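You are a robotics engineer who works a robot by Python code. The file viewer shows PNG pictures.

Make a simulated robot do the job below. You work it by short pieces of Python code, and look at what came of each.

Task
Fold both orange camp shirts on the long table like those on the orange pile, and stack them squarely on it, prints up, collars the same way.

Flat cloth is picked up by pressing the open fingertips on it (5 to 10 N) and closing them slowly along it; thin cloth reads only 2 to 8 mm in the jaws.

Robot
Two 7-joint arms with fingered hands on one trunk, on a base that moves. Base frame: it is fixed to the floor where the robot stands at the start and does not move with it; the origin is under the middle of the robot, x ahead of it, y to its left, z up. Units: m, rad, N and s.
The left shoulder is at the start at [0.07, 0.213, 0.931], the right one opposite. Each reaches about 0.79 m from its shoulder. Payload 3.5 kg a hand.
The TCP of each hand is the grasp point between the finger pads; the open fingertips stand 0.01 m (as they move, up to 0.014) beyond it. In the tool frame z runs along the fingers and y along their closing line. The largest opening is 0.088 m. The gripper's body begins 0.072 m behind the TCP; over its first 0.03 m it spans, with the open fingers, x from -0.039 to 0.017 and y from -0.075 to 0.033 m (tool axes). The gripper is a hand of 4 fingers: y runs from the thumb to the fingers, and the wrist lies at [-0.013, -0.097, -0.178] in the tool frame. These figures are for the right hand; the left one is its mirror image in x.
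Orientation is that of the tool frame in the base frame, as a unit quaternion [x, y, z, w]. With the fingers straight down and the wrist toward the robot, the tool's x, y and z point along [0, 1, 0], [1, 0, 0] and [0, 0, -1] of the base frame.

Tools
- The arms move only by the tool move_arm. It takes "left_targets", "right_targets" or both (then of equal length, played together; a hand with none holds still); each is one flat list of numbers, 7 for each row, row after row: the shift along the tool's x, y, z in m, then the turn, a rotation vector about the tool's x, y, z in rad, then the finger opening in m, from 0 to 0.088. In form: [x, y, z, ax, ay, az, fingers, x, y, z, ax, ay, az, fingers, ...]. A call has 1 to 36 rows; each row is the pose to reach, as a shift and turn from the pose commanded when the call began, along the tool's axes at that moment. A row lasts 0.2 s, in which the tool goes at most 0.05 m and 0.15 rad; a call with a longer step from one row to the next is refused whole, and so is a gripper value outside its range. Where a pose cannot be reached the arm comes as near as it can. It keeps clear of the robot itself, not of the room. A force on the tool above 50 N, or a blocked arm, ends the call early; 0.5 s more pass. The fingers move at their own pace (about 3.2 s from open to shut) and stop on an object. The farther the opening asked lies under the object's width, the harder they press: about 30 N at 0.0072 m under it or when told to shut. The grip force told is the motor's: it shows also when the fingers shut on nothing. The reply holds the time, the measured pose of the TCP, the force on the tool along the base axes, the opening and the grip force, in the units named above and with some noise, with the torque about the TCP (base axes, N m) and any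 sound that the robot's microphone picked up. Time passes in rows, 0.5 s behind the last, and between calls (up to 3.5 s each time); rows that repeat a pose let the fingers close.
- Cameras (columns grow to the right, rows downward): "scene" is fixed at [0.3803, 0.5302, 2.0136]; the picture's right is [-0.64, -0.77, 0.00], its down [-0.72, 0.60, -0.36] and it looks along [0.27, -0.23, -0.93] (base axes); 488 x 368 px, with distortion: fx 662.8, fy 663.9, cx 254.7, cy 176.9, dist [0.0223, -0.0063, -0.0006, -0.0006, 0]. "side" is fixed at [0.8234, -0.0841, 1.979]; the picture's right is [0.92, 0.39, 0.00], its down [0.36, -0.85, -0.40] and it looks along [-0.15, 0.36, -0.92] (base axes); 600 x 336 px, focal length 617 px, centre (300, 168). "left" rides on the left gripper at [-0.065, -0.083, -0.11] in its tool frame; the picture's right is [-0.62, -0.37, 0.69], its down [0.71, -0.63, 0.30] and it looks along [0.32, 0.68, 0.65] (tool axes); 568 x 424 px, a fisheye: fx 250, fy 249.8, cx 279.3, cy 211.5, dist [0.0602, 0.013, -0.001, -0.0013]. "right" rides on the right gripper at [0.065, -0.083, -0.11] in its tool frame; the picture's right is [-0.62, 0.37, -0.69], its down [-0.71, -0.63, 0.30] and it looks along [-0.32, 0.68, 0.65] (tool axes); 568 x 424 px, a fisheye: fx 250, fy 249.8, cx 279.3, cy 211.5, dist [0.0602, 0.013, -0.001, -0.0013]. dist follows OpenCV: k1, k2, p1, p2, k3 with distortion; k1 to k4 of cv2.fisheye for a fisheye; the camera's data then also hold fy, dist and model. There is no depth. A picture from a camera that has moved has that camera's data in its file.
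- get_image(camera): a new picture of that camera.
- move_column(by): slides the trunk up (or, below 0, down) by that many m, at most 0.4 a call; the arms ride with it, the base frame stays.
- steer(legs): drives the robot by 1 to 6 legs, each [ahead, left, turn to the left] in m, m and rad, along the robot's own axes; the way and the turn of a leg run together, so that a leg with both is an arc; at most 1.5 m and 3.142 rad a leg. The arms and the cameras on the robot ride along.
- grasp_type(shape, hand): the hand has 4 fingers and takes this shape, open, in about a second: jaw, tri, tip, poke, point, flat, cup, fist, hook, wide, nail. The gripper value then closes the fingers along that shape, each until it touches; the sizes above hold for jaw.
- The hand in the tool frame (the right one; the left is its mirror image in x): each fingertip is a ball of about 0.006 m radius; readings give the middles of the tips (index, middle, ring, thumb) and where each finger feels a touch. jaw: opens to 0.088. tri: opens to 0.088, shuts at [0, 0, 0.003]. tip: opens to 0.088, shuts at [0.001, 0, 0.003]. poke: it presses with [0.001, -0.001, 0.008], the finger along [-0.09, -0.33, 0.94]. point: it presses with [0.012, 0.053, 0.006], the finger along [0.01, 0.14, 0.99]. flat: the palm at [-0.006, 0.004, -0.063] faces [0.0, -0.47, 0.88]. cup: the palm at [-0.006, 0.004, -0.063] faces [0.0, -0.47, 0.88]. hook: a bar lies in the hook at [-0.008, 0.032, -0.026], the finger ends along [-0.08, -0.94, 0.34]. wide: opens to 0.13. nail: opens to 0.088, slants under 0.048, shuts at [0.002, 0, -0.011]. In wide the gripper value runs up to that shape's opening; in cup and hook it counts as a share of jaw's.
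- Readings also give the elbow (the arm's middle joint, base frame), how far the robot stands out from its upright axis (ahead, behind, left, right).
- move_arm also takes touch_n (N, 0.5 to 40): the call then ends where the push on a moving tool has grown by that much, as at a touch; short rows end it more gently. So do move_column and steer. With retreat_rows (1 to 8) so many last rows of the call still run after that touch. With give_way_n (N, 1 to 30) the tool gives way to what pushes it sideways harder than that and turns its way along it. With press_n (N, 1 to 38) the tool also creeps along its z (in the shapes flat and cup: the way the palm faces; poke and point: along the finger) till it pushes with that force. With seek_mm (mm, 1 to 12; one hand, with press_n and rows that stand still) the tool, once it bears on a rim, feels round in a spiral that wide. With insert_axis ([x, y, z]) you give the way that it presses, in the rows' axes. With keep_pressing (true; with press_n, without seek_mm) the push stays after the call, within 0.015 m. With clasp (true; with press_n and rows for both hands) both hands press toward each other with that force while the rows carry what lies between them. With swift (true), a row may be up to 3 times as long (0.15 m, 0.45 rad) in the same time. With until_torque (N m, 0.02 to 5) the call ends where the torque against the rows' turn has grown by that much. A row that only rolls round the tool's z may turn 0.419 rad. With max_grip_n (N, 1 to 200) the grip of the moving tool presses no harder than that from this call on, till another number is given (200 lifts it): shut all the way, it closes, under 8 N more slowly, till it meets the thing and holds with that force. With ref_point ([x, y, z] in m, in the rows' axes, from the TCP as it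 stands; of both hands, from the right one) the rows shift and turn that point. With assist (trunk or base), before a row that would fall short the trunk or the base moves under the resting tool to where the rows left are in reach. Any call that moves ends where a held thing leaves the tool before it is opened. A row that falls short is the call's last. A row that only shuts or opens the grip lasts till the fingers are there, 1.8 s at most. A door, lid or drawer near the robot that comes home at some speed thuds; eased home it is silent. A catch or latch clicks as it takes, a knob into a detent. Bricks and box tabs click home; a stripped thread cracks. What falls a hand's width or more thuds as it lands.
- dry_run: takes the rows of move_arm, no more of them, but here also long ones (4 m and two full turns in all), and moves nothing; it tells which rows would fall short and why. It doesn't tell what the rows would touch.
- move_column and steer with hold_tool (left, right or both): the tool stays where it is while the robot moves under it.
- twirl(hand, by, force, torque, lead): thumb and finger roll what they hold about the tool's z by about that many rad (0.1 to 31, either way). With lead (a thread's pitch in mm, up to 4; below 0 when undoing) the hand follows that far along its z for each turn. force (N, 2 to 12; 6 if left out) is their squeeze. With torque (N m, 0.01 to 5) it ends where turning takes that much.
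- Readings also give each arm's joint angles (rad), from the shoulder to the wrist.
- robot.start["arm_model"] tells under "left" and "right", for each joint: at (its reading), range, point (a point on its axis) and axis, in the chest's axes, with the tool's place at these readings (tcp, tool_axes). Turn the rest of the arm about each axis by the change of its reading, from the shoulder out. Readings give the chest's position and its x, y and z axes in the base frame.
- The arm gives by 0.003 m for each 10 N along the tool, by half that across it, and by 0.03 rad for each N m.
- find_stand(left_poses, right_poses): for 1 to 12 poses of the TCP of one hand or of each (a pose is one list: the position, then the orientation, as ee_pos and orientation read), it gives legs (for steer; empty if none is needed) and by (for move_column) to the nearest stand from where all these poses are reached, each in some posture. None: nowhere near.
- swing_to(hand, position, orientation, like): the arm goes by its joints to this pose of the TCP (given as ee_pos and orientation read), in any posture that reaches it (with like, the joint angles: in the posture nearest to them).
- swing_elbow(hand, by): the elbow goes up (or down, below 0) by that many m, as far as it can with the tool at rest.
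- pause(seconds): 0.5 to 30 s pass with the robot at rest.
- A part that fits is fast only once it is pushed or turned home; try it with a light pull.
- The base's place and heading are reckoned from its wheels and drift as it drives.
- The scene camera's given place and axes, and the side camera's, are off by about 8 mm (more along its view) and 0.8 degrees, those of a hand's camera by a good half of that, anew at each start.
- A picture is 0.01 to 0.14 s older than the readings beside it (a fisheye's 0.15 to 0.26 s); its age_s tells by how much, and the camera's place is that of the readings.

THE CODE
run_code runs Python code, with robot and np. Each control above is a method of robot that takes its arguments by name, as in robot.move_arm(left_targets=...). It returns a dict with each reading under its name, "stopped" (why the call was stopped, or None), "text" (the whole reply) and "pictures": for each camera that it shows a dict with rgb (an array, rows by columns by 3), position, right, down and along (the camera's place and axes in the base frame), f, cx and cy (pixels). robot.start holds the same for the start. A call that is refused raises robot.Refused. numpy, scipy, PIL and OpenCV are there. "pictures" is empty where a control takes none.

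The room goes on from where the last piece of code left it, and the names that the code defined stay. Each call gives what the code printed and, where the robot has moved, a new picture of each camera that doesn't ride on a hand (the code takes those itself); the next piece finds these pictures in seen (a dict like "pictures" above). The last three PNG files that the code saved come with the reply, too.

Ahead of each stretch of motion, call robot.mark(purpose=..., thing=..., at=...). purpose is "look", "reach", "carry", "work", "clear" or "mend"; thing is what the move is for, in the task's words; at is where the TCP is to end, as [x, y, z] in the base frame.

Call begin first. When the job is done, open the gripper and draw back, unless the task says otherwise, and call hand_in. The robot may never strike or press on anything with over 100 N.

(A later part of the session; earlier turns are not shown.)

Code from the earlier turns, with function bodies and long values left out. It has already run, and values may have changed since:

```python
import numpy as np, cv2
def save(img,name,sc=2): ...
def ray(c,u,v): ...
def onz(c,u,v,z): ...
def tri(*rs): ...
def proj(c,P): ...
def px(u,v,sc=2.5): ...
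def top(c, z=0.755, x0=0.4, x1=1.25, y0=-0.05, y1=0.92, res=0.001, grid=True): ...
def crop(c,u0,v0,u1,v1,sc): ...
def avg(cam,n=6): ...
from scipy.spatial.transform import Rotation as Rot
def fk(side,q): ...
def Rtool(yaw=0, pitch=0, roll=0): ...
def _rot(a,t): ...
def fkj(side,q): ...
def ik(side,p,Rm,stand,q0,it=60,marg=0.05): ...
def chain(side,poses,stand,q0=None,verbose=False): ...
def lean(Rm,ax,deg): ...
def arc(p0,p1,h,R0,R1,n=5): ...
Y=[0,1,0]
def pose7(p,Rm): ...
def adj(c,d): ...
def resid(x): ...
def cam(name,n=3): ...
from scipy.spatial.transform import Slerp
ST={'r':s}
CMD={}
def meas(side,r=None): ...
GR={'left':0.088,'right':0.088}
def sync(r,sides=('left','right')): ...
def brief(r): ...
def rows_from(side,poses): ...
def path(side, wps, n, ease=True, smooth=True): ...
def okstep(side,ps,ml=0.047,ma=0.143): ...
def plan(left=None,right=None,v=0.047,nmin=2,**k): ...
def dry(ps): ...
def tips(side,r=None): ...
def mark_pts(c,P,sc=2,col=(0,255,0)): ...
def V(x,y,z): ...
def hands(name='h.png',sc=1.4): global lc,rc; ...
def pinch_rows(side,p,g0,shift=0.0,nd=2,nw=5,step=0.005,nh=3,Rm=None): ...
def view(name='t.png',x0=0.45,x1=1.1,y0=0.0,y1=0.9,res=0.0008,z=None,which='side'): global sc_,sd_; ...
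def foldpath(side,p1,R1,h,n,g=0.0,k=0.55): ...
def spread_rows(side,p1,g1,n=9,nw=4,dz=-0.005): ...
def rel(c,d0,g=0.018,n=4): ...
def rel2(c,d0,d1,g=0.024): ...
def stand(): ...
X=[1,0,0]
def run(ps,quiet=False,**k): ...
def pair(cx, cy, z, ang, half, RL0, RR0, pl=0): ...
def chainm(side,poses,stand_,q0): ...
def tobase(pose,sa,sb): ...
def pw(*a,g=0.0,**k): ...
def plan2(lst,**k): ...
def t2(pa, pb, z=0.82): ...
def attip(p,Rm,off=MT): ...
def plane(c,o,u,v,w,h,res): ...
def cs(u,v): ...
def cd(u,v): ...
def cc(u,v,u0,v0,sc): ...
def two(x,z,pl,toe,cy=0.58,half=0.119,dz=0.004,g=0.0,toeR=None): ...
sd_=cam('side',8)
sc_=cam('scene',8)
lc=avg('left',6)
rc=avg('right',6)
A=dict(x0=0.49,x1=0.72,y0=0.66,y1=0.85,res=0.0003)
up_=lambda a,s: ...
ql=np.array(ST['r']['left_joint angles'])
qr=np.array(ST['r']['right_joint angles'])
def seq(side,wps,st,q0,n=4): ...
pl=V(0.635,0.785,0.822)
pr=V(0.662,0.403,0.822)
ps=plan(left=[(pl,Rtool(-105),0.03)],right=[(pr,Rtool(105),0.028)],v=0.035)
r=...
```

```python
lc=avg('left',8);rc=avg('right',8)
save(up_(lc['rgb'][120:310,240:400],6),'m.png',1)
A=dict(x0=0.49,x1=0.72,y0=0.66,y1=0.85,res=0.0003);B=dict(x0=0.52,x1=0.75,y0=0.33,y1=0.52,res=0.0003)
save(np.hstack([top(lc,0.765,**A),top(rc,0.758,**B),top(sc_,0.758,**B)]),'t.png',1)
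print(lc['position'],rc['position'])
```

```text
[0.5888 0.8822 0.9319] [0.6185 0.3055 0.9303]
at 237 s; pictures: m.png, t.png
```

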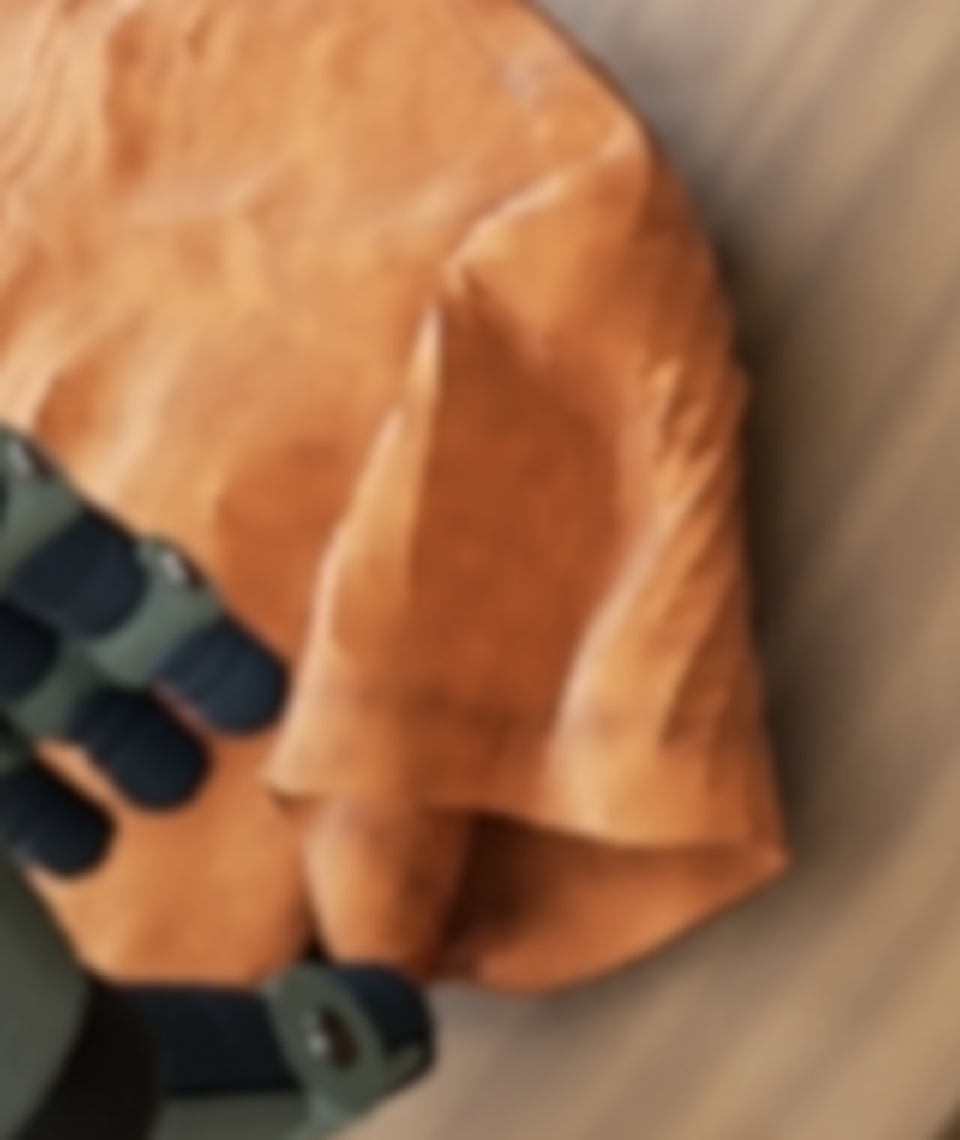

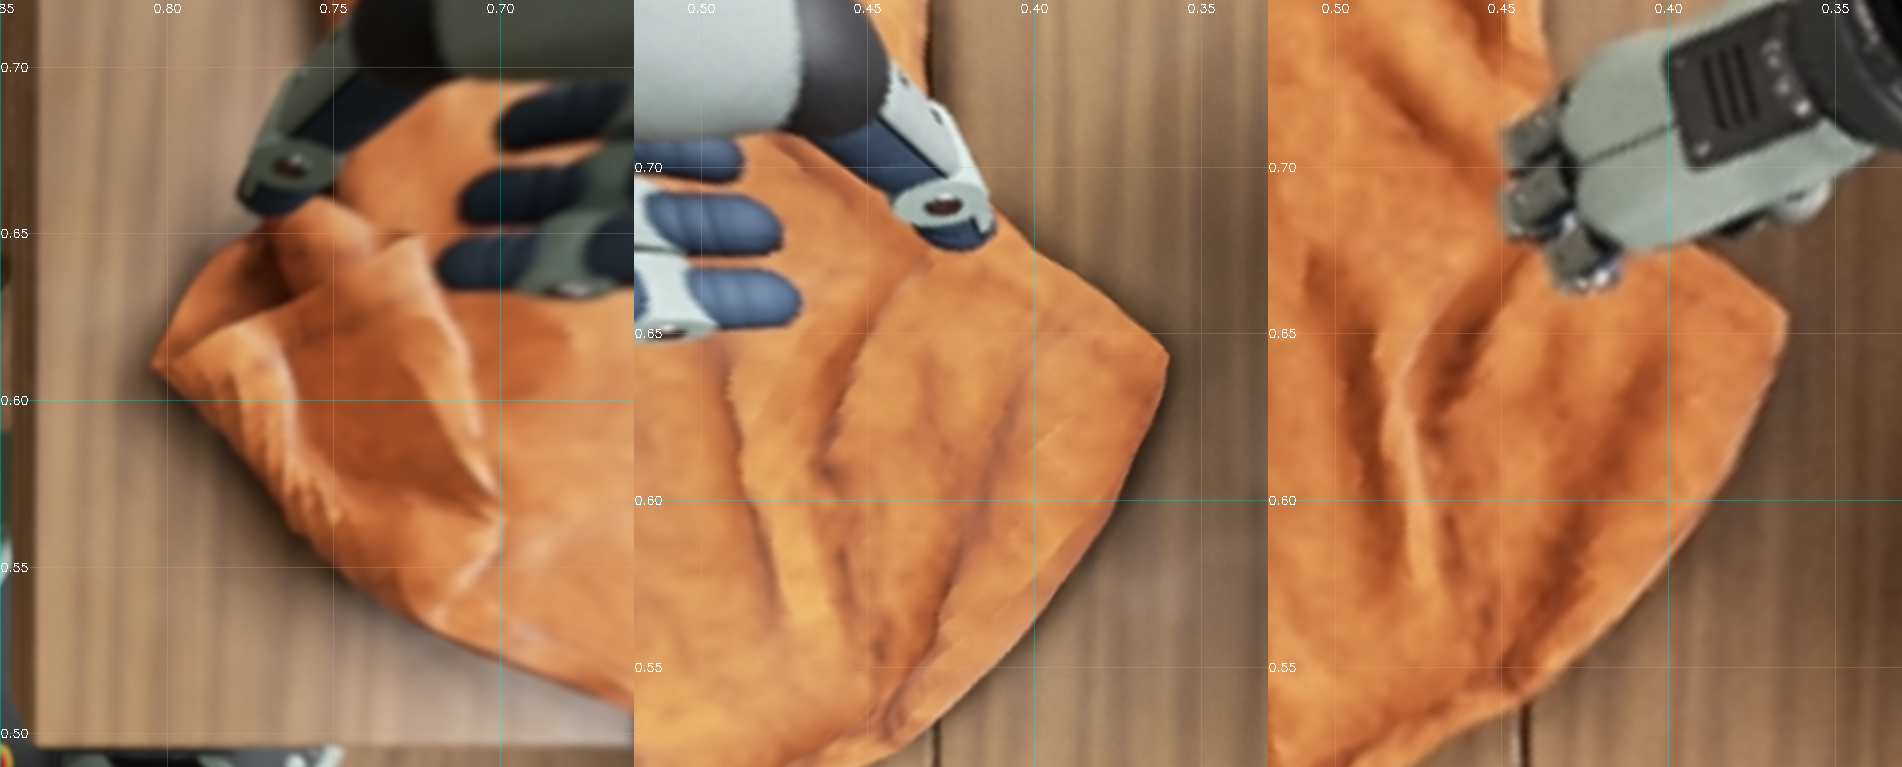

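```python
print(stand());print(ST['r']['text'])
r0=robot.get_image(camera='side');print({k:v for k,v in r0.items() if k not in('pictures','text')})
```

```text
(0.256, 0.5699, np.float64(0.04010703910834209), 1.211)
time: 237.3
left_ee_pos: [0.6305, 0.7855, 0.822]
left_orientation: [0.992, -0.13, -0.001, 0.002]
left_force: [0.3, -0.2, -0.1]
left_ft_torque: [0.02, 0.03, -0.03]
left_grip_width: 0.0286
left_gripper_force: 0.1
left_shape: jaw
left_fingertips: [[-0.0049, 0.0193, 0.0041], [0.0092, 0.0209, 0.0026], [0.0221, 0.0216, 0.0001], [0.001, -0.0213, 0.0033]]
left_joint angles: [1.686, 0.92, 0.778, 1.773, 0.51, -0.485, -2.52]
left_elbow: [0.5171, 1.0051, 1.2131]
right_ee_pos: [0.6583, 0.4035, 0.8207]
right_orientation: [-0.133, 0.991, 0.002, 0.0]
right_force: [-0.1, 0.0, 0.1]
right_ft_torque: [-0.01, -0.02, 0.0]
right_grip_width: 0.0281
right_gripper_force: 0.1
right_shape: jaw
right_fingertips: [[0.0046, 0.019, 0.0022], [-0.0103, 0.0188, 0.0036], [-0.0229, 0.0205, 0.0005], [0.0, -0.0203, 0.0022]]
right_joint angles: [1.761, 0.663, 0.583, 1.71, 0.215, -0.506, -2.285]
right_elbow: [0.5649, 0.188, 1.233]
left joints allow a turn about the tool's z of: [1.571, -1.745]
right joints allow a turn about the tool's z of: [1.745, -1.571]
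trunk travel left (down, up): [-0.774, 0.066]
robot x, y, heading: [0.251, 0.5672, 0.005]
stands out: [0.5, 0.26, 0.51, 0.46]
chest position: [0.256, 0.5699, 1.211]
chest axes: [[1.0, 0.0007, -0.0035], [-0.0007, 1.0, -0.0003], [0.0035, 0.0003, 1.0]]
{'stopped': None, 'taken': ''}
at 237 s; pictures: none, as the robot has not moved
```

```python
DX=V(0.004,0,0)
pl=V(0.615,0.7905,0.766)+DX;pr=V(0.641,0.3775,0.764)+DX
robot.mark(purpose='reach',thing='sleeves of the second orange camp shirt',at=pl.tolist())
RL=Rtool(-98,4);RR=Rtool(97,2)
def app(side,p,Rm,g,hz=0.022,n=3):
    return path(side,[(p+[0,0,hz],Rm,g)],n,ease=False)
psA={'left':app('left',pl,RL,0.028),'right':app('right',pr,RR,0.028)}
def pinch_from(p_from,p,Rm,g0,shift,nd=1,nw=4,step=0.005,nh=3):
    out=[(p_from+(p-p_from)*(i+1)/nd,Rm,g0) for i in range(nd)]+[(p,Rm,g0)]*nw
    n=int(np.ceil(g0/step));d=Rm[:,1].copy();d[2]=0;d/=np.linalg.norm(d)
    out+=[(p+d*shift*min(1,(i+1)/(n-1)),Rm,g0*(1-(i+1)/n)) for i in range(n)]
    return out+[out[-1]]*nh
ps={'left':app('left',pl,RL,0.028,n=2)+pinch_from(pl+[0,0,0.022],pl,RL,0.028,0.008,nd=2,nw=3),'right':app('right',pr,RR,0.028,n=2)+pinch_from(pr+[0,0,0.022],pr,RR,0.028,0.008,nd=2,nw=3)}
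print([okstep(s,ps[s]) for s in ps]);r=dry(ps)
if 'every row' in r['text']:
    r=run(ps,press_n=7,max_grip_n=16);hands('h.png',1.5);print(tips('left'),tips('right'))
```

```text
[True, True]
16 rows; dry: every row is in reach
left fingertips at the last pose, as now bent (base frame): [[0.602, 0.763, 0.764], [0.616, 0.76, 0.765], [0.63, 0.758, 0.768], [0.613, 0.803, 0.762]]
right fingertips at the last pose, as now bent (base frame): [[0.629, 0.404, 0.761], [0.643, 0.406, 0.761], [0.656, 0.408, 0.763], [0.638, 0.366, 0.76]]
t 241.2 stopped: None
  left [0.609, 0.782, 0.7599] F [-0.7, 0.6, 8.1] w 0.0088 gf 15.7 q [1.46, 0.92, 0.77, 1.68, 0.28, -0.44, -2.5]
  right [0.6363, 0.3865, 0.7603] F [0.4, -0.5, 7.2] w 0.007 gf 16.2 q [1.57, 0.72, 0.56, 1.65, 0.06, -0.42, -2.29]
[[0.60378719 0.77357343 0.75795336]
 [0.61779827 0.77195547 0.75831636]
 [0.63121534 0.77403346 0.76102823]
 [0.60800234 0.78498754 0.76009824]] [[0.63116966 0.39439092 0.75634994]
 [0.64374076 0.39461145 0.7578021 ]
 [0.65844527 0.3930999  0.7612738 ]
 [0.63544779 0.38288828 0.75965251]]
at 241 s; pictures: scene, side, h.png
```

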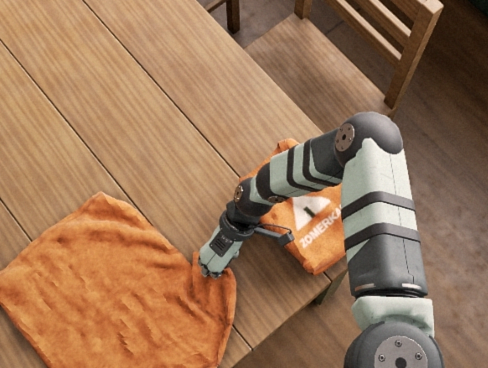

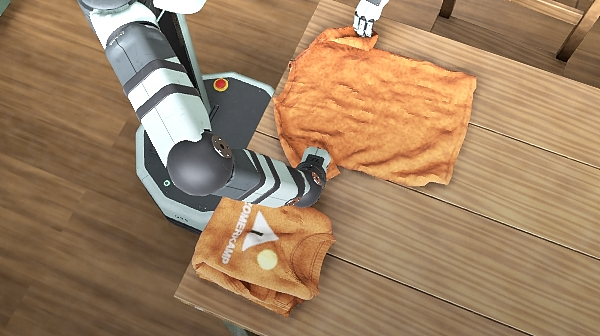

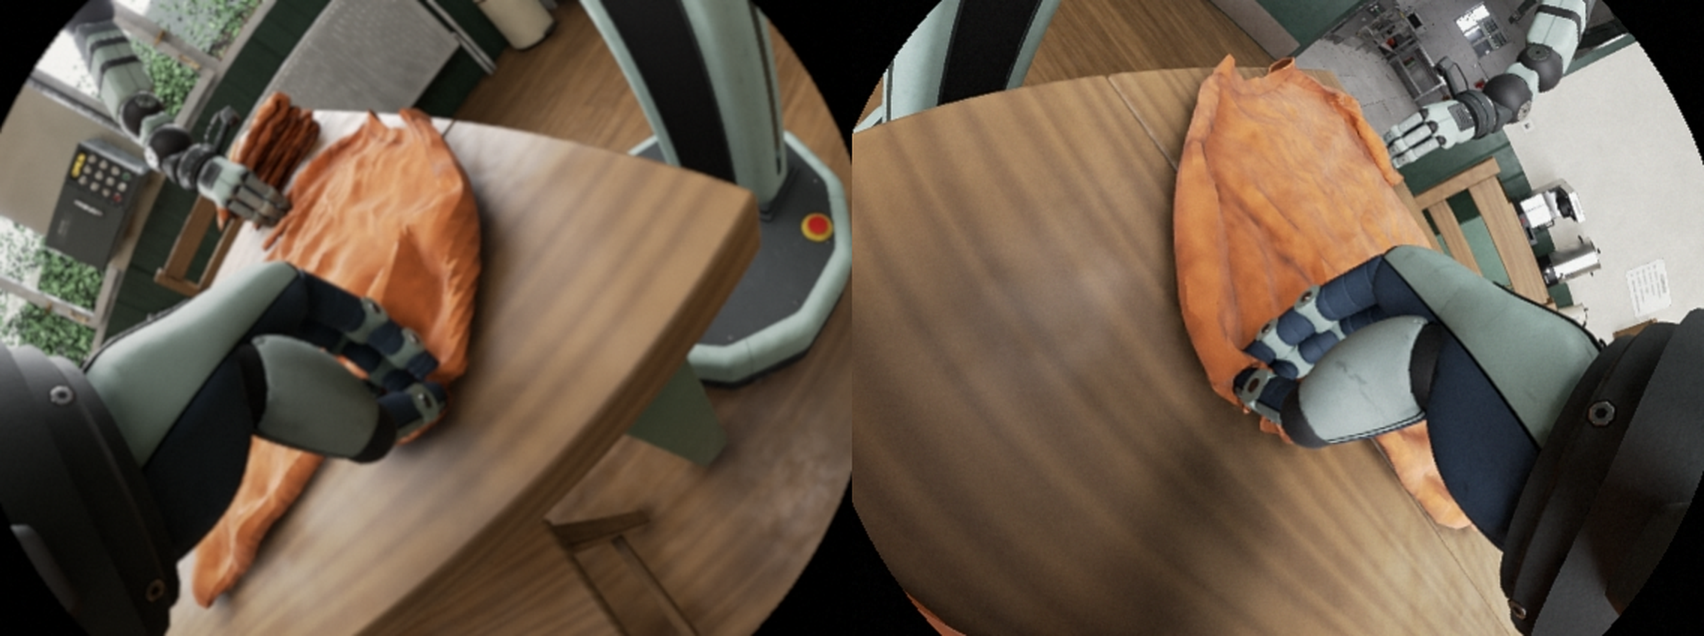

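```python
robot.mark(purpose='work',thing='sleeves of the second orange camp shirt: draw them straight',at=[0.585,0.808,0.788])
ps=plan(left=[(V(0.607,0.786,0.778),Rtool(-97,2),0),(V(0.585,0.808,0.788)+DX,Rtool(-92),0)],right=[(V(0.636,0.383,0.782),Rtool(96),0),(V(0.612,0.360,0.79)+DX,Rtool(95),0)],v=0.014)
r=dry(ps)
if 'every row' in r['text']:
    r=run(ps);hands('h.png',1.5);view('t.png',0.45,1.0,0.28,0.88,0.0007,0.758,'both')
```

```text
5 rows; dry: every row is in reach
left fingertips at the last pose, as now bent (base frame): [[0.578, 0.799, 0.784], [0.592, 0.799, 0.785], [0.605, 0.802, 0.788], [0.581, 0.811, 0.787]]
right fingertips at the last pose, as now bent (base frame): [[0.603, 0.367, 0.786], [0.616, 0.367, 0.787], [0.63, 0.365, 0.789], [0.607, 0.356, 0.789]]
t 243.0 stopped: None
  left [0.5816, 0.8083, 0.7869] F [0.5, -1.0, -0.4] w 0.008 gf 16.2 q [1.6, 1.11, 0.71, 1.9, 0.36, -0.29, -2.48]
  right [0.608, 0.3598, 0.7892] F [-0.2, 0.6, -0.1] w 0.0036 gf 16.1 q [1.73, 0.85, 0.47, 1.85, 0.13, -0.33, -2.31]
at 243 s; pictures: scene, side, h.png, t.png
```

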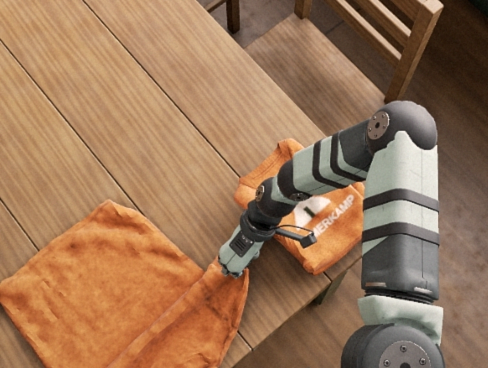

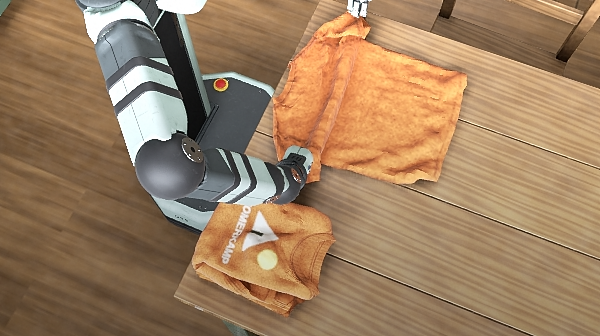

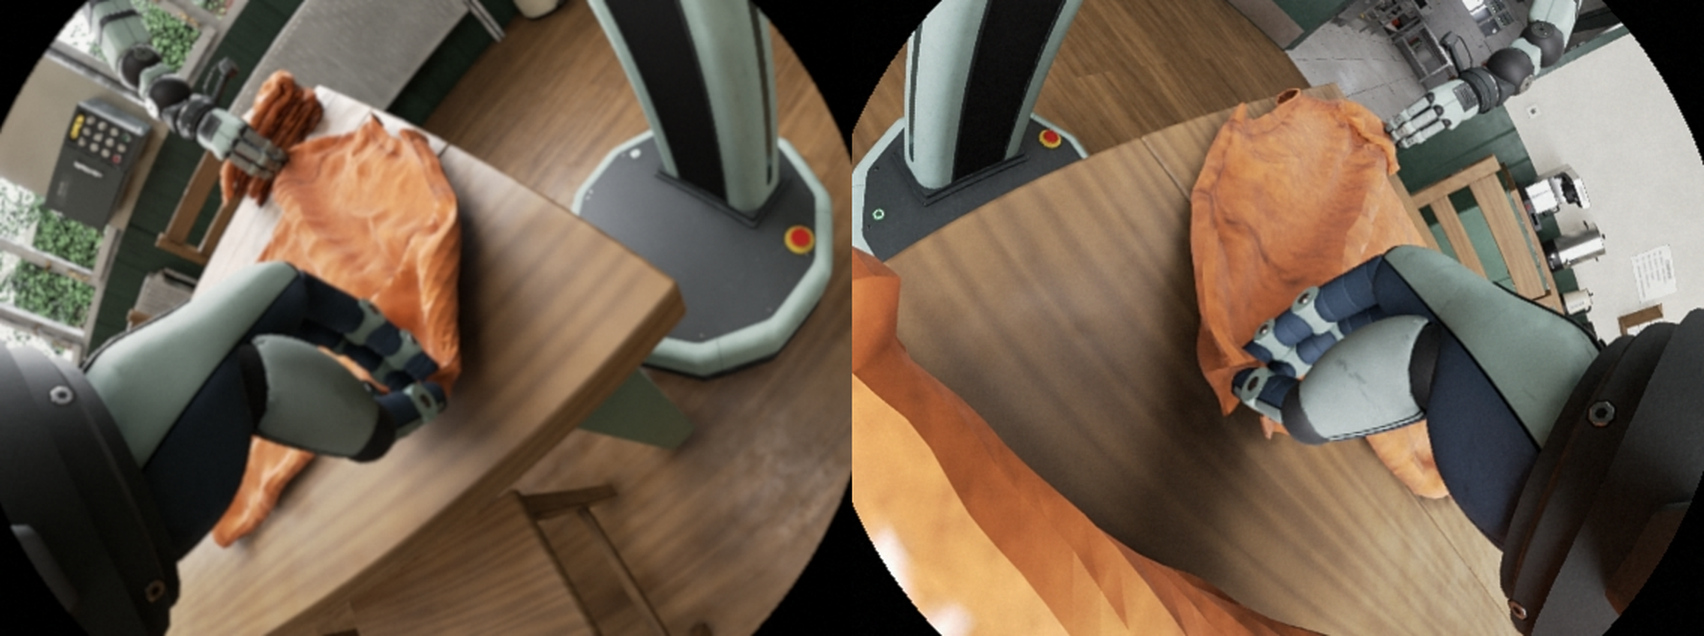

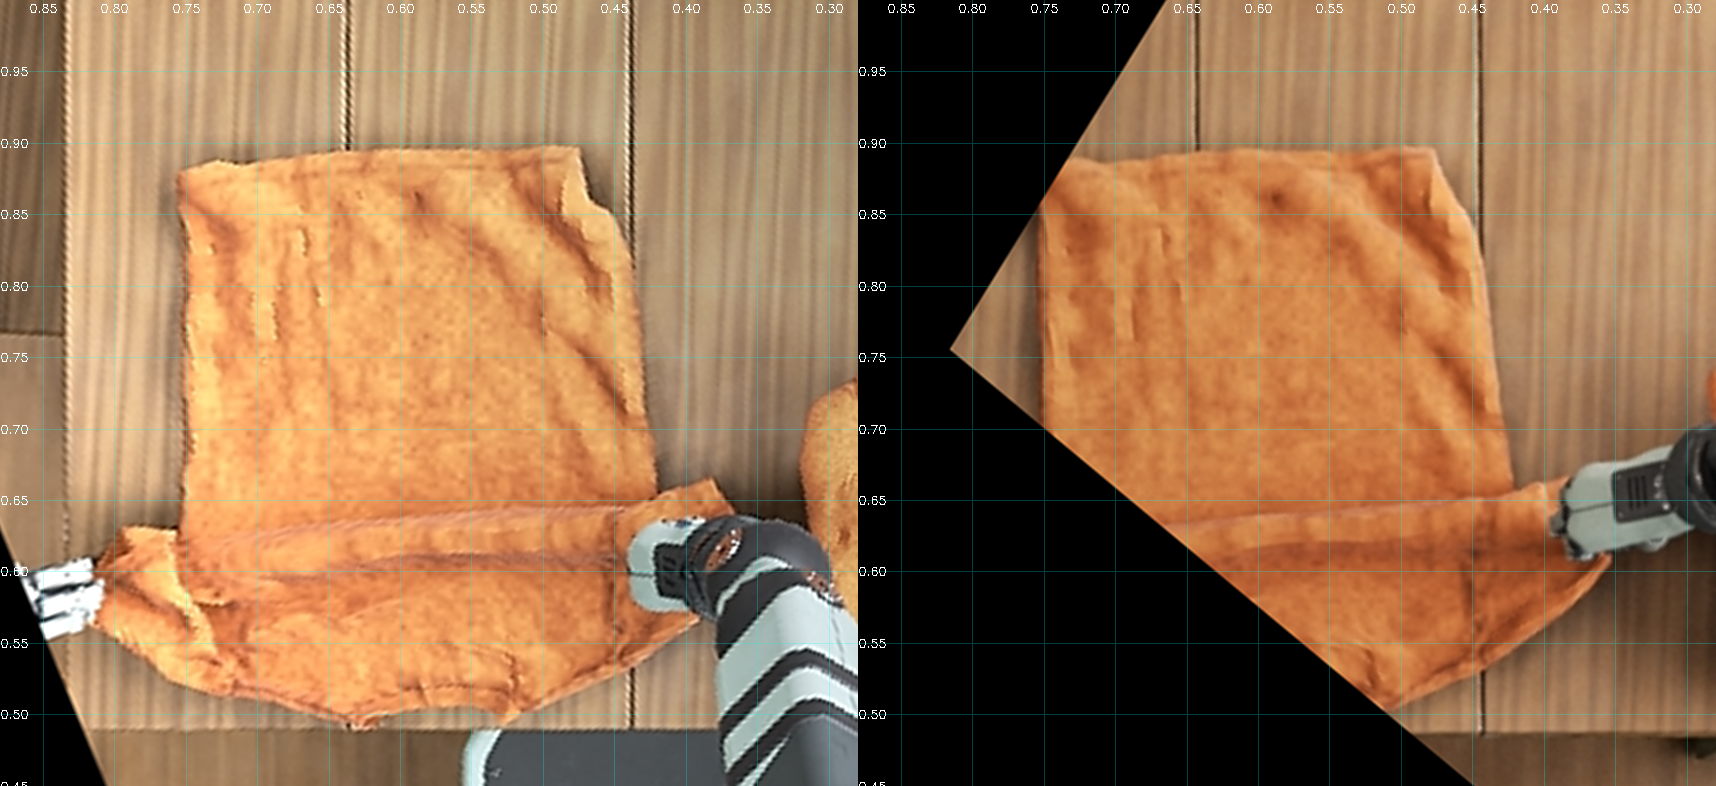

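```python
ql=np.array(ST['r']['left_joint angles']);qr=np.array(ST['r']['right_joint angles'])
for st in [(0.256,0.569,0,1.12),(0.256,0.569,0,1.03),(0.29,0.555,0,1.15),(0.29,0.555,0,1.08),(0.32,0.52,0,1.15),(0.32,0.52,0,1.08),(0.32,0.52,10,1.15),(0.32,0.52,10,1.08)]:
  print(st)
  for yaw in (-90,-75,-60):
    c=seq('left',[((0.75,0.76,0.85),Rtool(yaw)),((0.865,0.74,0.76),Rtool(yaw)),((0.905,0.755,0.77),Rtool(yaw)),((0.91,0.69,0.80),Rtool(yaw)),((0.915,0.635,0.775),lean(Rtool(yaw),X,25))],st,ql)
    d=seq('right',[((0.75,0.44,0.85),Rtool(-yaw)),((0.88,0.485,0.76),Rtool(-yaw)),((0.925,0.455,0.77),Rtool(-yaw)),((0.925,0.52,0.80),Rtool(-yaw)),((0.92,0.575,0.775),lean(Rtool(-yaw),X,-25))],st,qr)
    a=seq('left',[((0.60,0.80,0.76),Rtool(yaw-15)),((0.61,0.68,0.85),Rtool(yaw)),((0.61,0.54,0.785),lean(Rtool(yaw),X,25))],st,ql)
    b=seq('right',[((0.62,0.365,0.76),Rtool(-yaw+15)),((0.62,0.49,0.85),Rtool(-yaw)),((0.61,0.625,0.79),lean(Rtool(-yaw),X,-25))],st,qr)
    print('  ',yaw,' '.join('%.3f/%.2f'%(k[0],k[1]) for k in(c,d,a,b)))
```

```text
(0.256, 0.569, 0, 1.12)
   -90 0.059/0.16 0.060/0.12 0.000/0.30 0.000/0.25
   -75 0.017/0.05 0.062/0.09 0.000/0.20 0.000/0.22
   -60 0.000/0.15 0.025/0.05 0.000/0.11 0.000/0.14
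(0.256, 0.569, 0, 1.03)
   -90 0.049/0.16 0.048/0.12 0.000/0.24 0.000/0.29
   -75 0.003/0.16 0.031/0.05 0.000/0.14 0.000/0.19
   -60 0.000/0.20 0.008/0.05 0.001/0.05 0.000/0.10
(0.29, 0.555, 0, 1.15)
   -90 0.016/0.16 0.066/0.08 0.000/0.21 0.000/0.18
   -75 0.000/0.21 0.027/0.05 0.000/0.12 0.000/0.14
   -60 0.000/0.34 0.015/0.05 0.003/0.05 0.000/0.05
(0.29, 0.555, 0, 1.08)
   -90 0.000/0.18 0.033/0.05 0.000/0.13 0.000/0.18
   -75 0.000/0.30 0.009/0.05 0.004/0.05 0.000/0.09
   -60 0.000/0.31 0.005/0.05 0.023/0.05 0.009/0.05
(0.32, 0.52, 0, 1.15)
   -90 0.000/0.33 0.045/0.05 0.000/0.12 0.000/0.06
   -75 0.000/0.41 0.034/0.05 0.003/0.05 0.000/0.05
   -60 0.000/0.39 0.017/0.05 0.022/0.05 0.002/0.05
(0.32, 0.52, 0, 1.08)
   -90 0.000/0.32 0.031/0.05 0.006/0.05 0.000/0.09
   -75 0.000/0.30 0.015/0.05 0.026/0.05 0.006/0.05
   -60 0.000/0.28 0.008/0.05 0.046/0.05 0.022/0.05
(0.32, 0.52, 10, 1.15)
   -90 0.056/0.05 0.000/0.15 0.000/0.25 0.000/0.06
   -75 0.000/0.08 0.000/0.20 0.000/0.16 0.015/0.05
   -60 0.000/0.21 0.000/0.18 0.000/0.07 0.030/0.05
(0.32, 0.52, 10, 1.08)
   -90 0.002/0.09 0.000/0.09 0.000/0.17 0.018/0.05
   -75 0.000/0.16 0.000/0.07 0.000/0.07 0.038/0.05
   -60 0.000/0.27 0.001/0.05 0.015/0.05 0.055/0.05
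at 243 s; pictures: none, as the robot has not moved
```

```python
for st in [(0.33,0.505,10,1.21),(0.345,0.49,12,1.21),(0.36,0.48,14,1.21),(0.33,0.505,10,1.17),(0.345,0.49,12,1.17)]:
  print(st,np.hypot(st[0]-.53,st[1]-.75).round(3))
  for yaw in (-85,-72):
    c=seq('left',[((0.75,0.76,0.85),Rtool(yaw)),((0.865,0.74,0.76),Rtool(yaw)),((0.905,0.755,0.77),Rtool(yaw)),((0.91,0.69,0.80),Rtool(yaw)),((0.915,0.635,0.775),lean(Rtool(yaw),X,25))],st,ql)
    d=seq('right',[((0.75,0.44,0.85),Rtool(-yaw)),((0.88,0.485,0.76),Rtool(-yaw)),((0.925,0.455,0.77),Rtool(-yaw)),((0.925,0.52,0.80),Rtool(-yaw)),((0.92,0.575,0.775),lean(Rtool(-yaw),X,-25))],st,qr)
    a=seq('left',[((0.60,0.80,0.76),Rtool(yaw-15)),((0.61,0.68,0.85),Rtool(yaw)),((0.61,0.54,0.785),lean(Rtool(yaw),X,25))],st,ql)
    b=seq('right',[((0.62,0.365,0.76),Rtool(-yaw+15)),((0.62,0.49,0.85),Rtool(-yaw)),((0.61,0.625,0.79),lean(Rtool(-yaw),X,-25))],st,qr)
    print('  ',yaw,' '.join('%.3f/%.2f'%(k[0],k[1]) for k in(c,d,a,b)))
```

```text
(0.33, 0.505, 10, 1.21) 0.316
   -85 0.063/0.13 0.007/0.13 0.000/0.29 0.000/0.15
   -72 0.009/0.11 0.000/0.12 0.000/0.24 0.000/0.10
(0.345, 0.49, 12, 1.21) 0.319
   -85 0.059/0.12 0.000/0.12 0.000/0.25 0.000/0.11
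   -72 0.006/0.15 0.000/0.20 0.000/0.22 0.000/0.06
(0.36, 0.48, 14, 1.21) 0.319
   -85 0.061/0.05 0.000/0.21 0.000/0.21 0.000/0.07
   -72 0.002/0.16 0.000/0.19 0.000/0.20 0.006/0.05
(0.33, 0.505, 10, 1.17) 0.316
   -85 0.012/0.12 0.000/0.13 0.000/0.22 0.000/0.06
   -72 0.000/0.17 0.000/0.20 0.000/0.15 0.012/0.05
(0.345, 0.49, 12, 1.17) 0.319
   -85 0.009/0.11 0.000/0.15 0.000/0.20 0.008/0.05
   -72 0.000/0.22 0.000/0.14 0.000/0.13 0.020/0.05
at 243 s; pictures: none, as the robot has not moved
```

```python
st0=stand();st1=(0.348,0.493,9.0)
def pre(p,yaw):
    # pose before the drive that becomes (p,yaw) after it
    d=Rot.from_euler('z',st0[2]-st1[2],degrees=True).apply(np.array(p)-[st1[0],st1[1],0])+[st0[0],st0[1],0]
    return d+DX,Rtool(yaw+st0[2]-st1[2])
def arc_leg(st0,st1):
    th=np.radians(st1[2]-st0[2]);d=Rot.from_euler('z',-st0[2],degrees=True).apply([st1[0]-st0[0],st1[1]-st0[1],0])[:2]
    if abs(th)<1e-3:return [float(d[0]),float(d[1]),float(th)]
    M=np.array([[np.sin(th),-(1-np.cos(th))],[1-np.cos(th),np.sin(th)]])/th;v=np.linalg.solve(M,d);return [float(v[0]),float(v[1]),float(th)]
hl=pre((0.862,0.735,0.835),-70);hr=pre((0.875,0.478,0.835),72)
cl=(V(0.592,0.806,0.768)+DX,Rtool(-92));cr=(V(0.617,0.363,0.772)+DX,Rtool(95))
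ps=plan(left=[(cl[0],cl[1],0)],right=[(cr[0],cr[1],0)],v=0.014)
sv=dict(CMD),dict(GR)
for sd,c in(('left',cl),('right',cr)):
    ps[sd]+=[(c[0],c[1],0.012),(c[0],c[1],0.026),(c[0]+[0,0,0.004],c[1],0.026),(c[0]+[0,0,0.025],c[1],0.026)]
    CMD[sd]=ps[sd][-1][:2];GR[sd]=0.026
p2=plan(left=[(cl[0]+[0.03,-0.01,0.07],Rtool(-90),0.026),(hl[0],hl[1],0.028)],right=[(cr[0]+[0.03,0.015,0.07],Rtool(90),0.026),(hr[0],hr[1],0.03)],v=0.045)
CMD.update(sv[0]);GR.update(sv[1])
for sd in ps:ps[sd]+=p2[sd]
r=dry(ps);print(arc_leg(st0,st1))
if 'every row' in r['text']:
    robot.mark(purpose='reach',thing='hem corners of the second orange camp shirt',at=[0.862,0.735,0.835])
    r=run(ps)
    r=robot.steer(legs=[arc_leg(st0,st1)]);sync(r);brief(r);print(stand())
    hands('h.png',1.5);view('t.png',0.45,1.0,0.28,0.88,0.0007,0.758,'both')
```

```text
13 rows; dry: every row is in reach
left fingertips at the last pose, as now bent (base frame): [[0.8, 0.718, 0.832], [0.812, 0.722, 0.833], [0.825, 0.729, 0.835], [0.8, 0.731, 0.835]]
right fingertips at the last pose, as now bent (base frame): [[0.772, 0.481, 0.83], [0.784, 0.473, 0.832], [0.795, 0.463, 0.834], [0.771, 0.47, 0.834]]
[0.08625989982752179, -0.08383238457429121, 0.15647963275148963]
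t 248.4 stopped: None
  left [0.8015, 0.7286, 0.8344] F [0.4, -0.2, -0.3] w 0.0248 gf 0.0 q [1.55, 0.58, 0.98, 1.22, 0.41, -0.53, -2.04]
  right [0.7737, 0.4715, 0.8337] F [-0.2, 0.1, 0.1] w 0.0286 gf 0.1 q [1.66, 0.53, 0.79, 1.54, 0.19, -0.12, -1.57]
t 250.3 stopped: None
  left [0.8622, 0.7372, 0.8344] F [0.3, -0.3, 0.0] w 0.0248 gf 0.0 q [1.55, 0.58, 0.98, 1.23, 0.41, -0.53, -2.04]
  right [0.8754, 0.4786, 0.8339] F [-0.4, 0.1, 0.2] w 0.0286 gf 0.1 q [1.66, 0.53, 0.79, 1.55, 0.19, -0.12, -1.58]
(0.3488, 0.4942, np.float64(9.126034584626973), 1.2113)
at 250 s; pictures: scene, side, h.png, t.png
```

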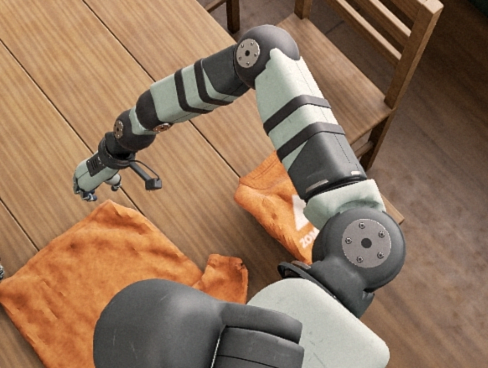

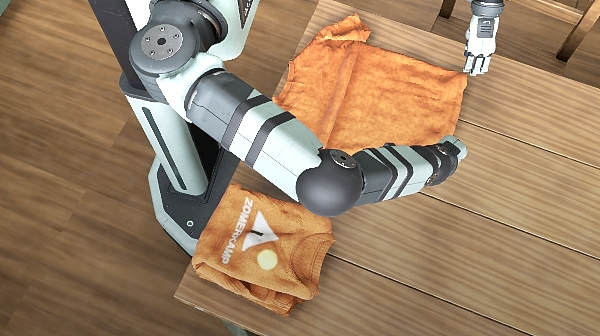

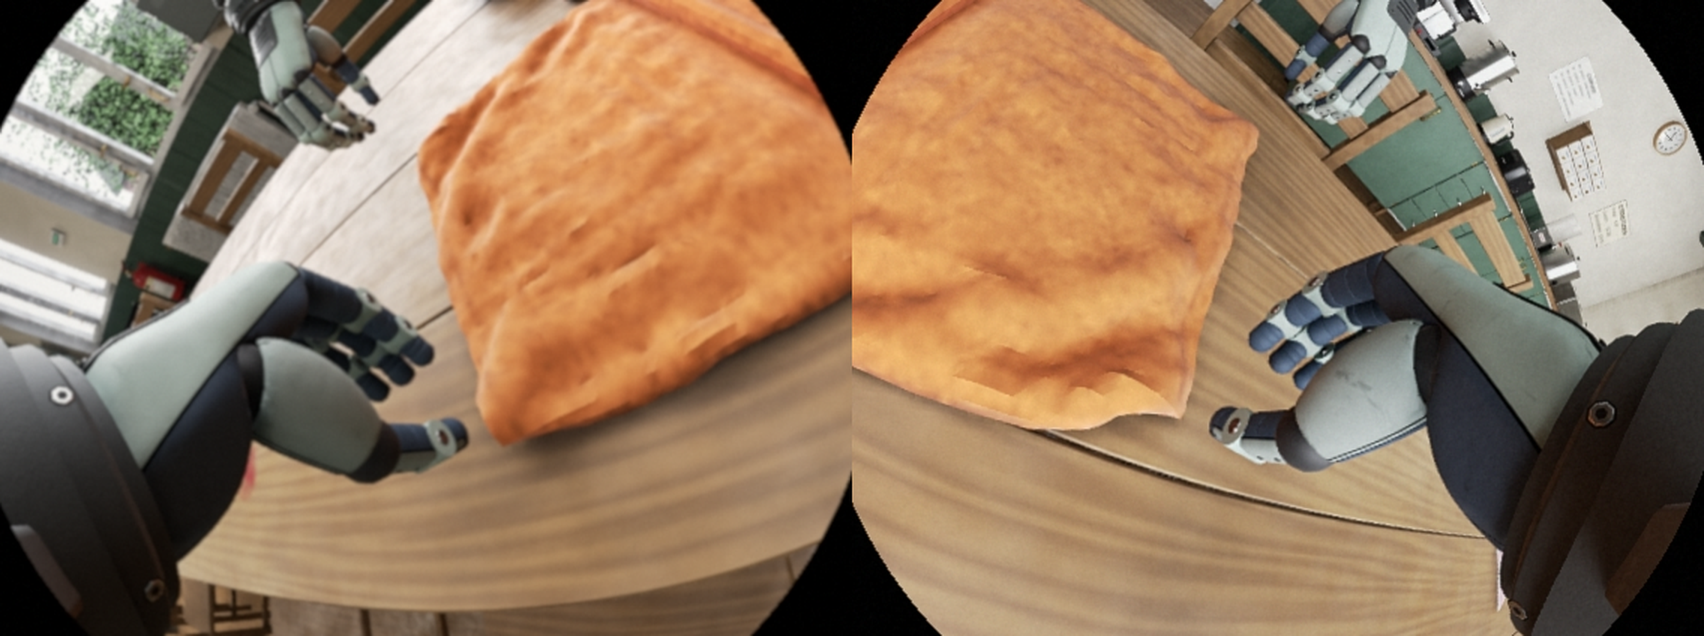

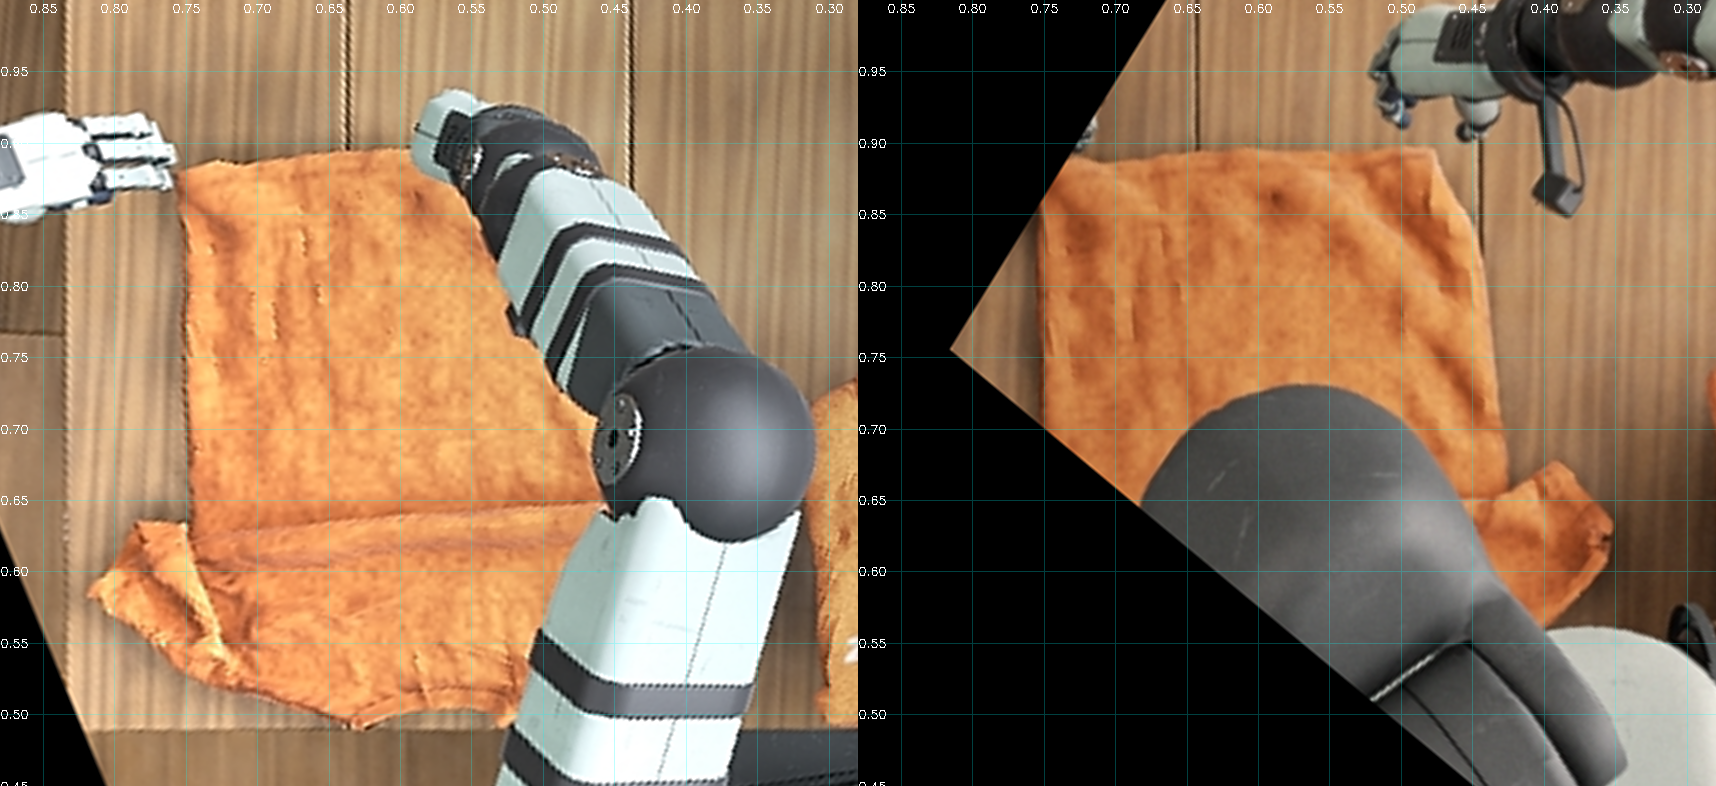

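```python
lc=avg('left',6);rc=avg('right',6);sd_=cam('side',6);sc_=cam('scene',6)
A=dict(x0=0.78,x1=0.93,y0=0.66,y1=0.80,res=0.0003);B=dict(x0=0.78,x1=0.93,y0=0.41,y1=0.55,res=0.0003)
save(np.vstack([np.hstack([top(lc,0.76,**A),top(sd_,0.76,**A),top(rc,0.76,**A)]),np.hstack([top(rc,0.76,**B),top(sc_,0.76,**B),top(lc,0.76,**B)])]),'t.png',1.2)
print(lc['position'],rc['position'])
```

```text
[0.7722 0.7919 0.9444] [0.7893 0.4194 0.944 ]
at 250 s; pictures: t.png
```

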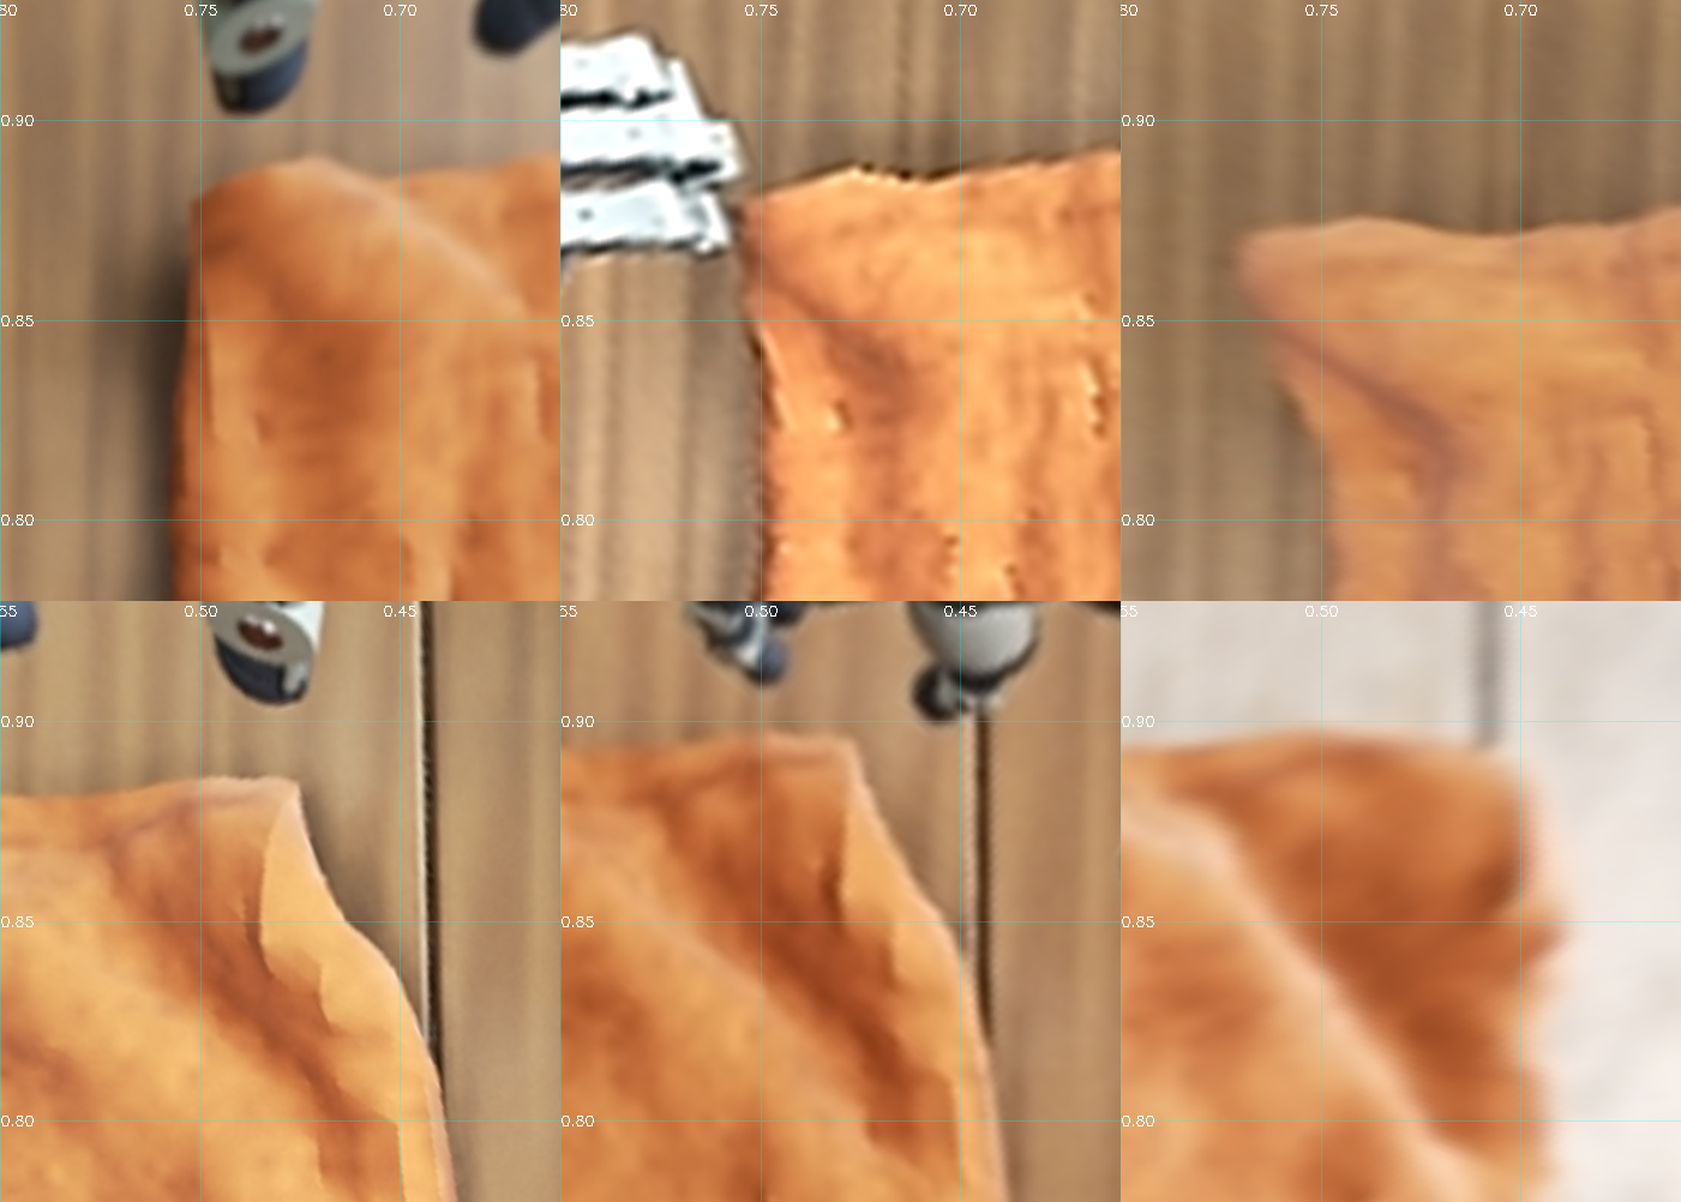

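```python
pl=V(0.859,0.743,0.765)+DX;pr=V(0.866,0.477,0.765)+DX
RL=Rtool(-70,2);RR=Rtool(80,2)
psP={'left':app('left',pl,RL,0.028,n=2)+pinch_from(pl+[0,0,0.022],pl,RL,0.028,0.008,nd=2,nw=3),'right':app('right',pr,RR,0.028,n=2)+pinch_from(pr+[0,0,0.022],pr,RR,0.028,0.008,nd=2,nw=3)}
print([okstep(s,psP[s]) for s in psP]);dry(psP)
for yl,yr,ll in((-68,76,0),(-60,70,0),(-68,76,10)):
  ps=plan(left=[(pl,RL,0),(V(0.925,0.745,0.77),lean(Rtool(yl),Y,-ll),0),(V(0.928,0.69,0.80),lean(Rtool(yl),Y,-ll),0),(V(0.932,0.635,0.775),lean(lean(Rtool(yl),X,25),Y,-ll),0)],
        right=[(pr,RR,0),(V(0.943,0.461,0.77),lean(Rtool(yr),Y,-ll),0),(V(0.94,0.52,0.80),lean(Rtool(yr),Y,-ll),0),(V(0.94,0.46,0.775),lean(Rtool(yr),Y,-ll),0)])
  dry(ps)
  ps=plan(right=[(pr,RR,0),(V(0.943,0.461,0.77),lean(Rtool(yr),Y,-ll),0),(V(0.94,0.52,0.80),lean(Rtool(yr),Y,-ll),0),(V(0.936,0.575,0.775),lean(lean(Rtool(yr),X,-25),Y,-ll),0)],left=[(V(0.8,0.8,0.86),RL,0)])
  dry(ps)
```

```text
[True, True]
16 rows; dry: every row is in reach
left fingertips at the last pose, as now bent (base frame): [[0.86, 0.715, 0.762], [0.873, 0.719, 0.763], [0.886, 0.724, 0.766], [0.851, 0.754, 0.762]]
right fingertips at the last pose, as now bent (base frame): [[0.862, 0.506, 0.763], [0.877, 0.504, 0.763], [0.89, 0.502, 0.765], [0.86, 0.465, 0.762]]
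12 rows; dry: every row is in reach
left fingertips at the last pose, as now bent (base frame): [[0.931, 0.619, 0.764], [0.944, 0.622, 0.766], [0.957, 0.626, 0.771], [0.921, 0.653, 0.781]]
right fingertips at the last pose, as now bent (base frame): [[0.936, 0.481, 0.773], [0.951, 0.478, 0.773], [0.964, 0.475, 0.775], [0.931, 0.44, 0.772]]
12 rows; dry: every row is in reach
left fingertips at the last pose, as now bent (base frame): [[0.798, 0.78, 0.857], [0.811, 0.783, 0.858], [0.824, 0.788, 0.861], [0.789, 0.818, 0.857]]
right fingertips at the last pose, as now bent (base frame): [[0.932, 0.593, 0.764], [0.947, 0.59, 0.765], [0.96, 0.588, 0.769], [0.927, 0.556, 0.782]]
12 rows; dry: every row is in reach
left fingertips at the last pose, as now bent (base frame): [[0.933, 0.619, 0.764], [0.946, 0.624, 0.767], [0.958, 0.629, 0.773], [0.918, 0.651, 0.78]]
right fingertips at the last pose, as now bent (base frame): [[0.938, 0.481, 0.773], [0.952, 0.477, 0.773], [0.965, 0.472, 0.775], [0.929, 0.441, 0.772]]
12 rows; dry: every row is in reach
left fingertips at the last pose, as now bent (base frame): [[0.798, 0.78, 0.857], [0.811, 0.783, 0.858], [0.824, 0.788, 0.861], [0.789, 0.818, 0.857]]
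right fingertips at the last pose, as now bent (base frame): [[0.934, 0.593, 0.764], [0.948, 0.589, 0.766], [0.961, 0.585, 0.77], [0.925, 0.556, 0.781]]
12 rows; dry: every row is in reach
left fingertips at the last pose, as now bent (base frame): [[0.933, 0.619, 0.764], [0.945, 0.622, 0.769], [0.957, 0.626, 0.776], [0.92, 0.653, 0.779]]
right fingertips at the last pose, as now bent (base frame): [[0.936, 0.481, 0.773], [0.951, 0.478, 0.775], [0.964, 0.475, 0.779], [0.931, 0.44, 0.772]]
12 rows; dry: every row is in reach
left fingertips at the last pose, as now bent (base frame): [[0.798, 0.78, 0.857], [0.811, 0.783, 0.858], [0.824, 0.788, 0.861], [0.789, 0.818, 0.857]]
right fingertips at the last pose, as now bent (base frame): [[0.934, 0.593, 0.764], [0.948, 0.59, 0.768], [0.961, 0.588, 0.774], [0.926, 0.556, 0.781]]
at 250 s; pictures: scene, side
```

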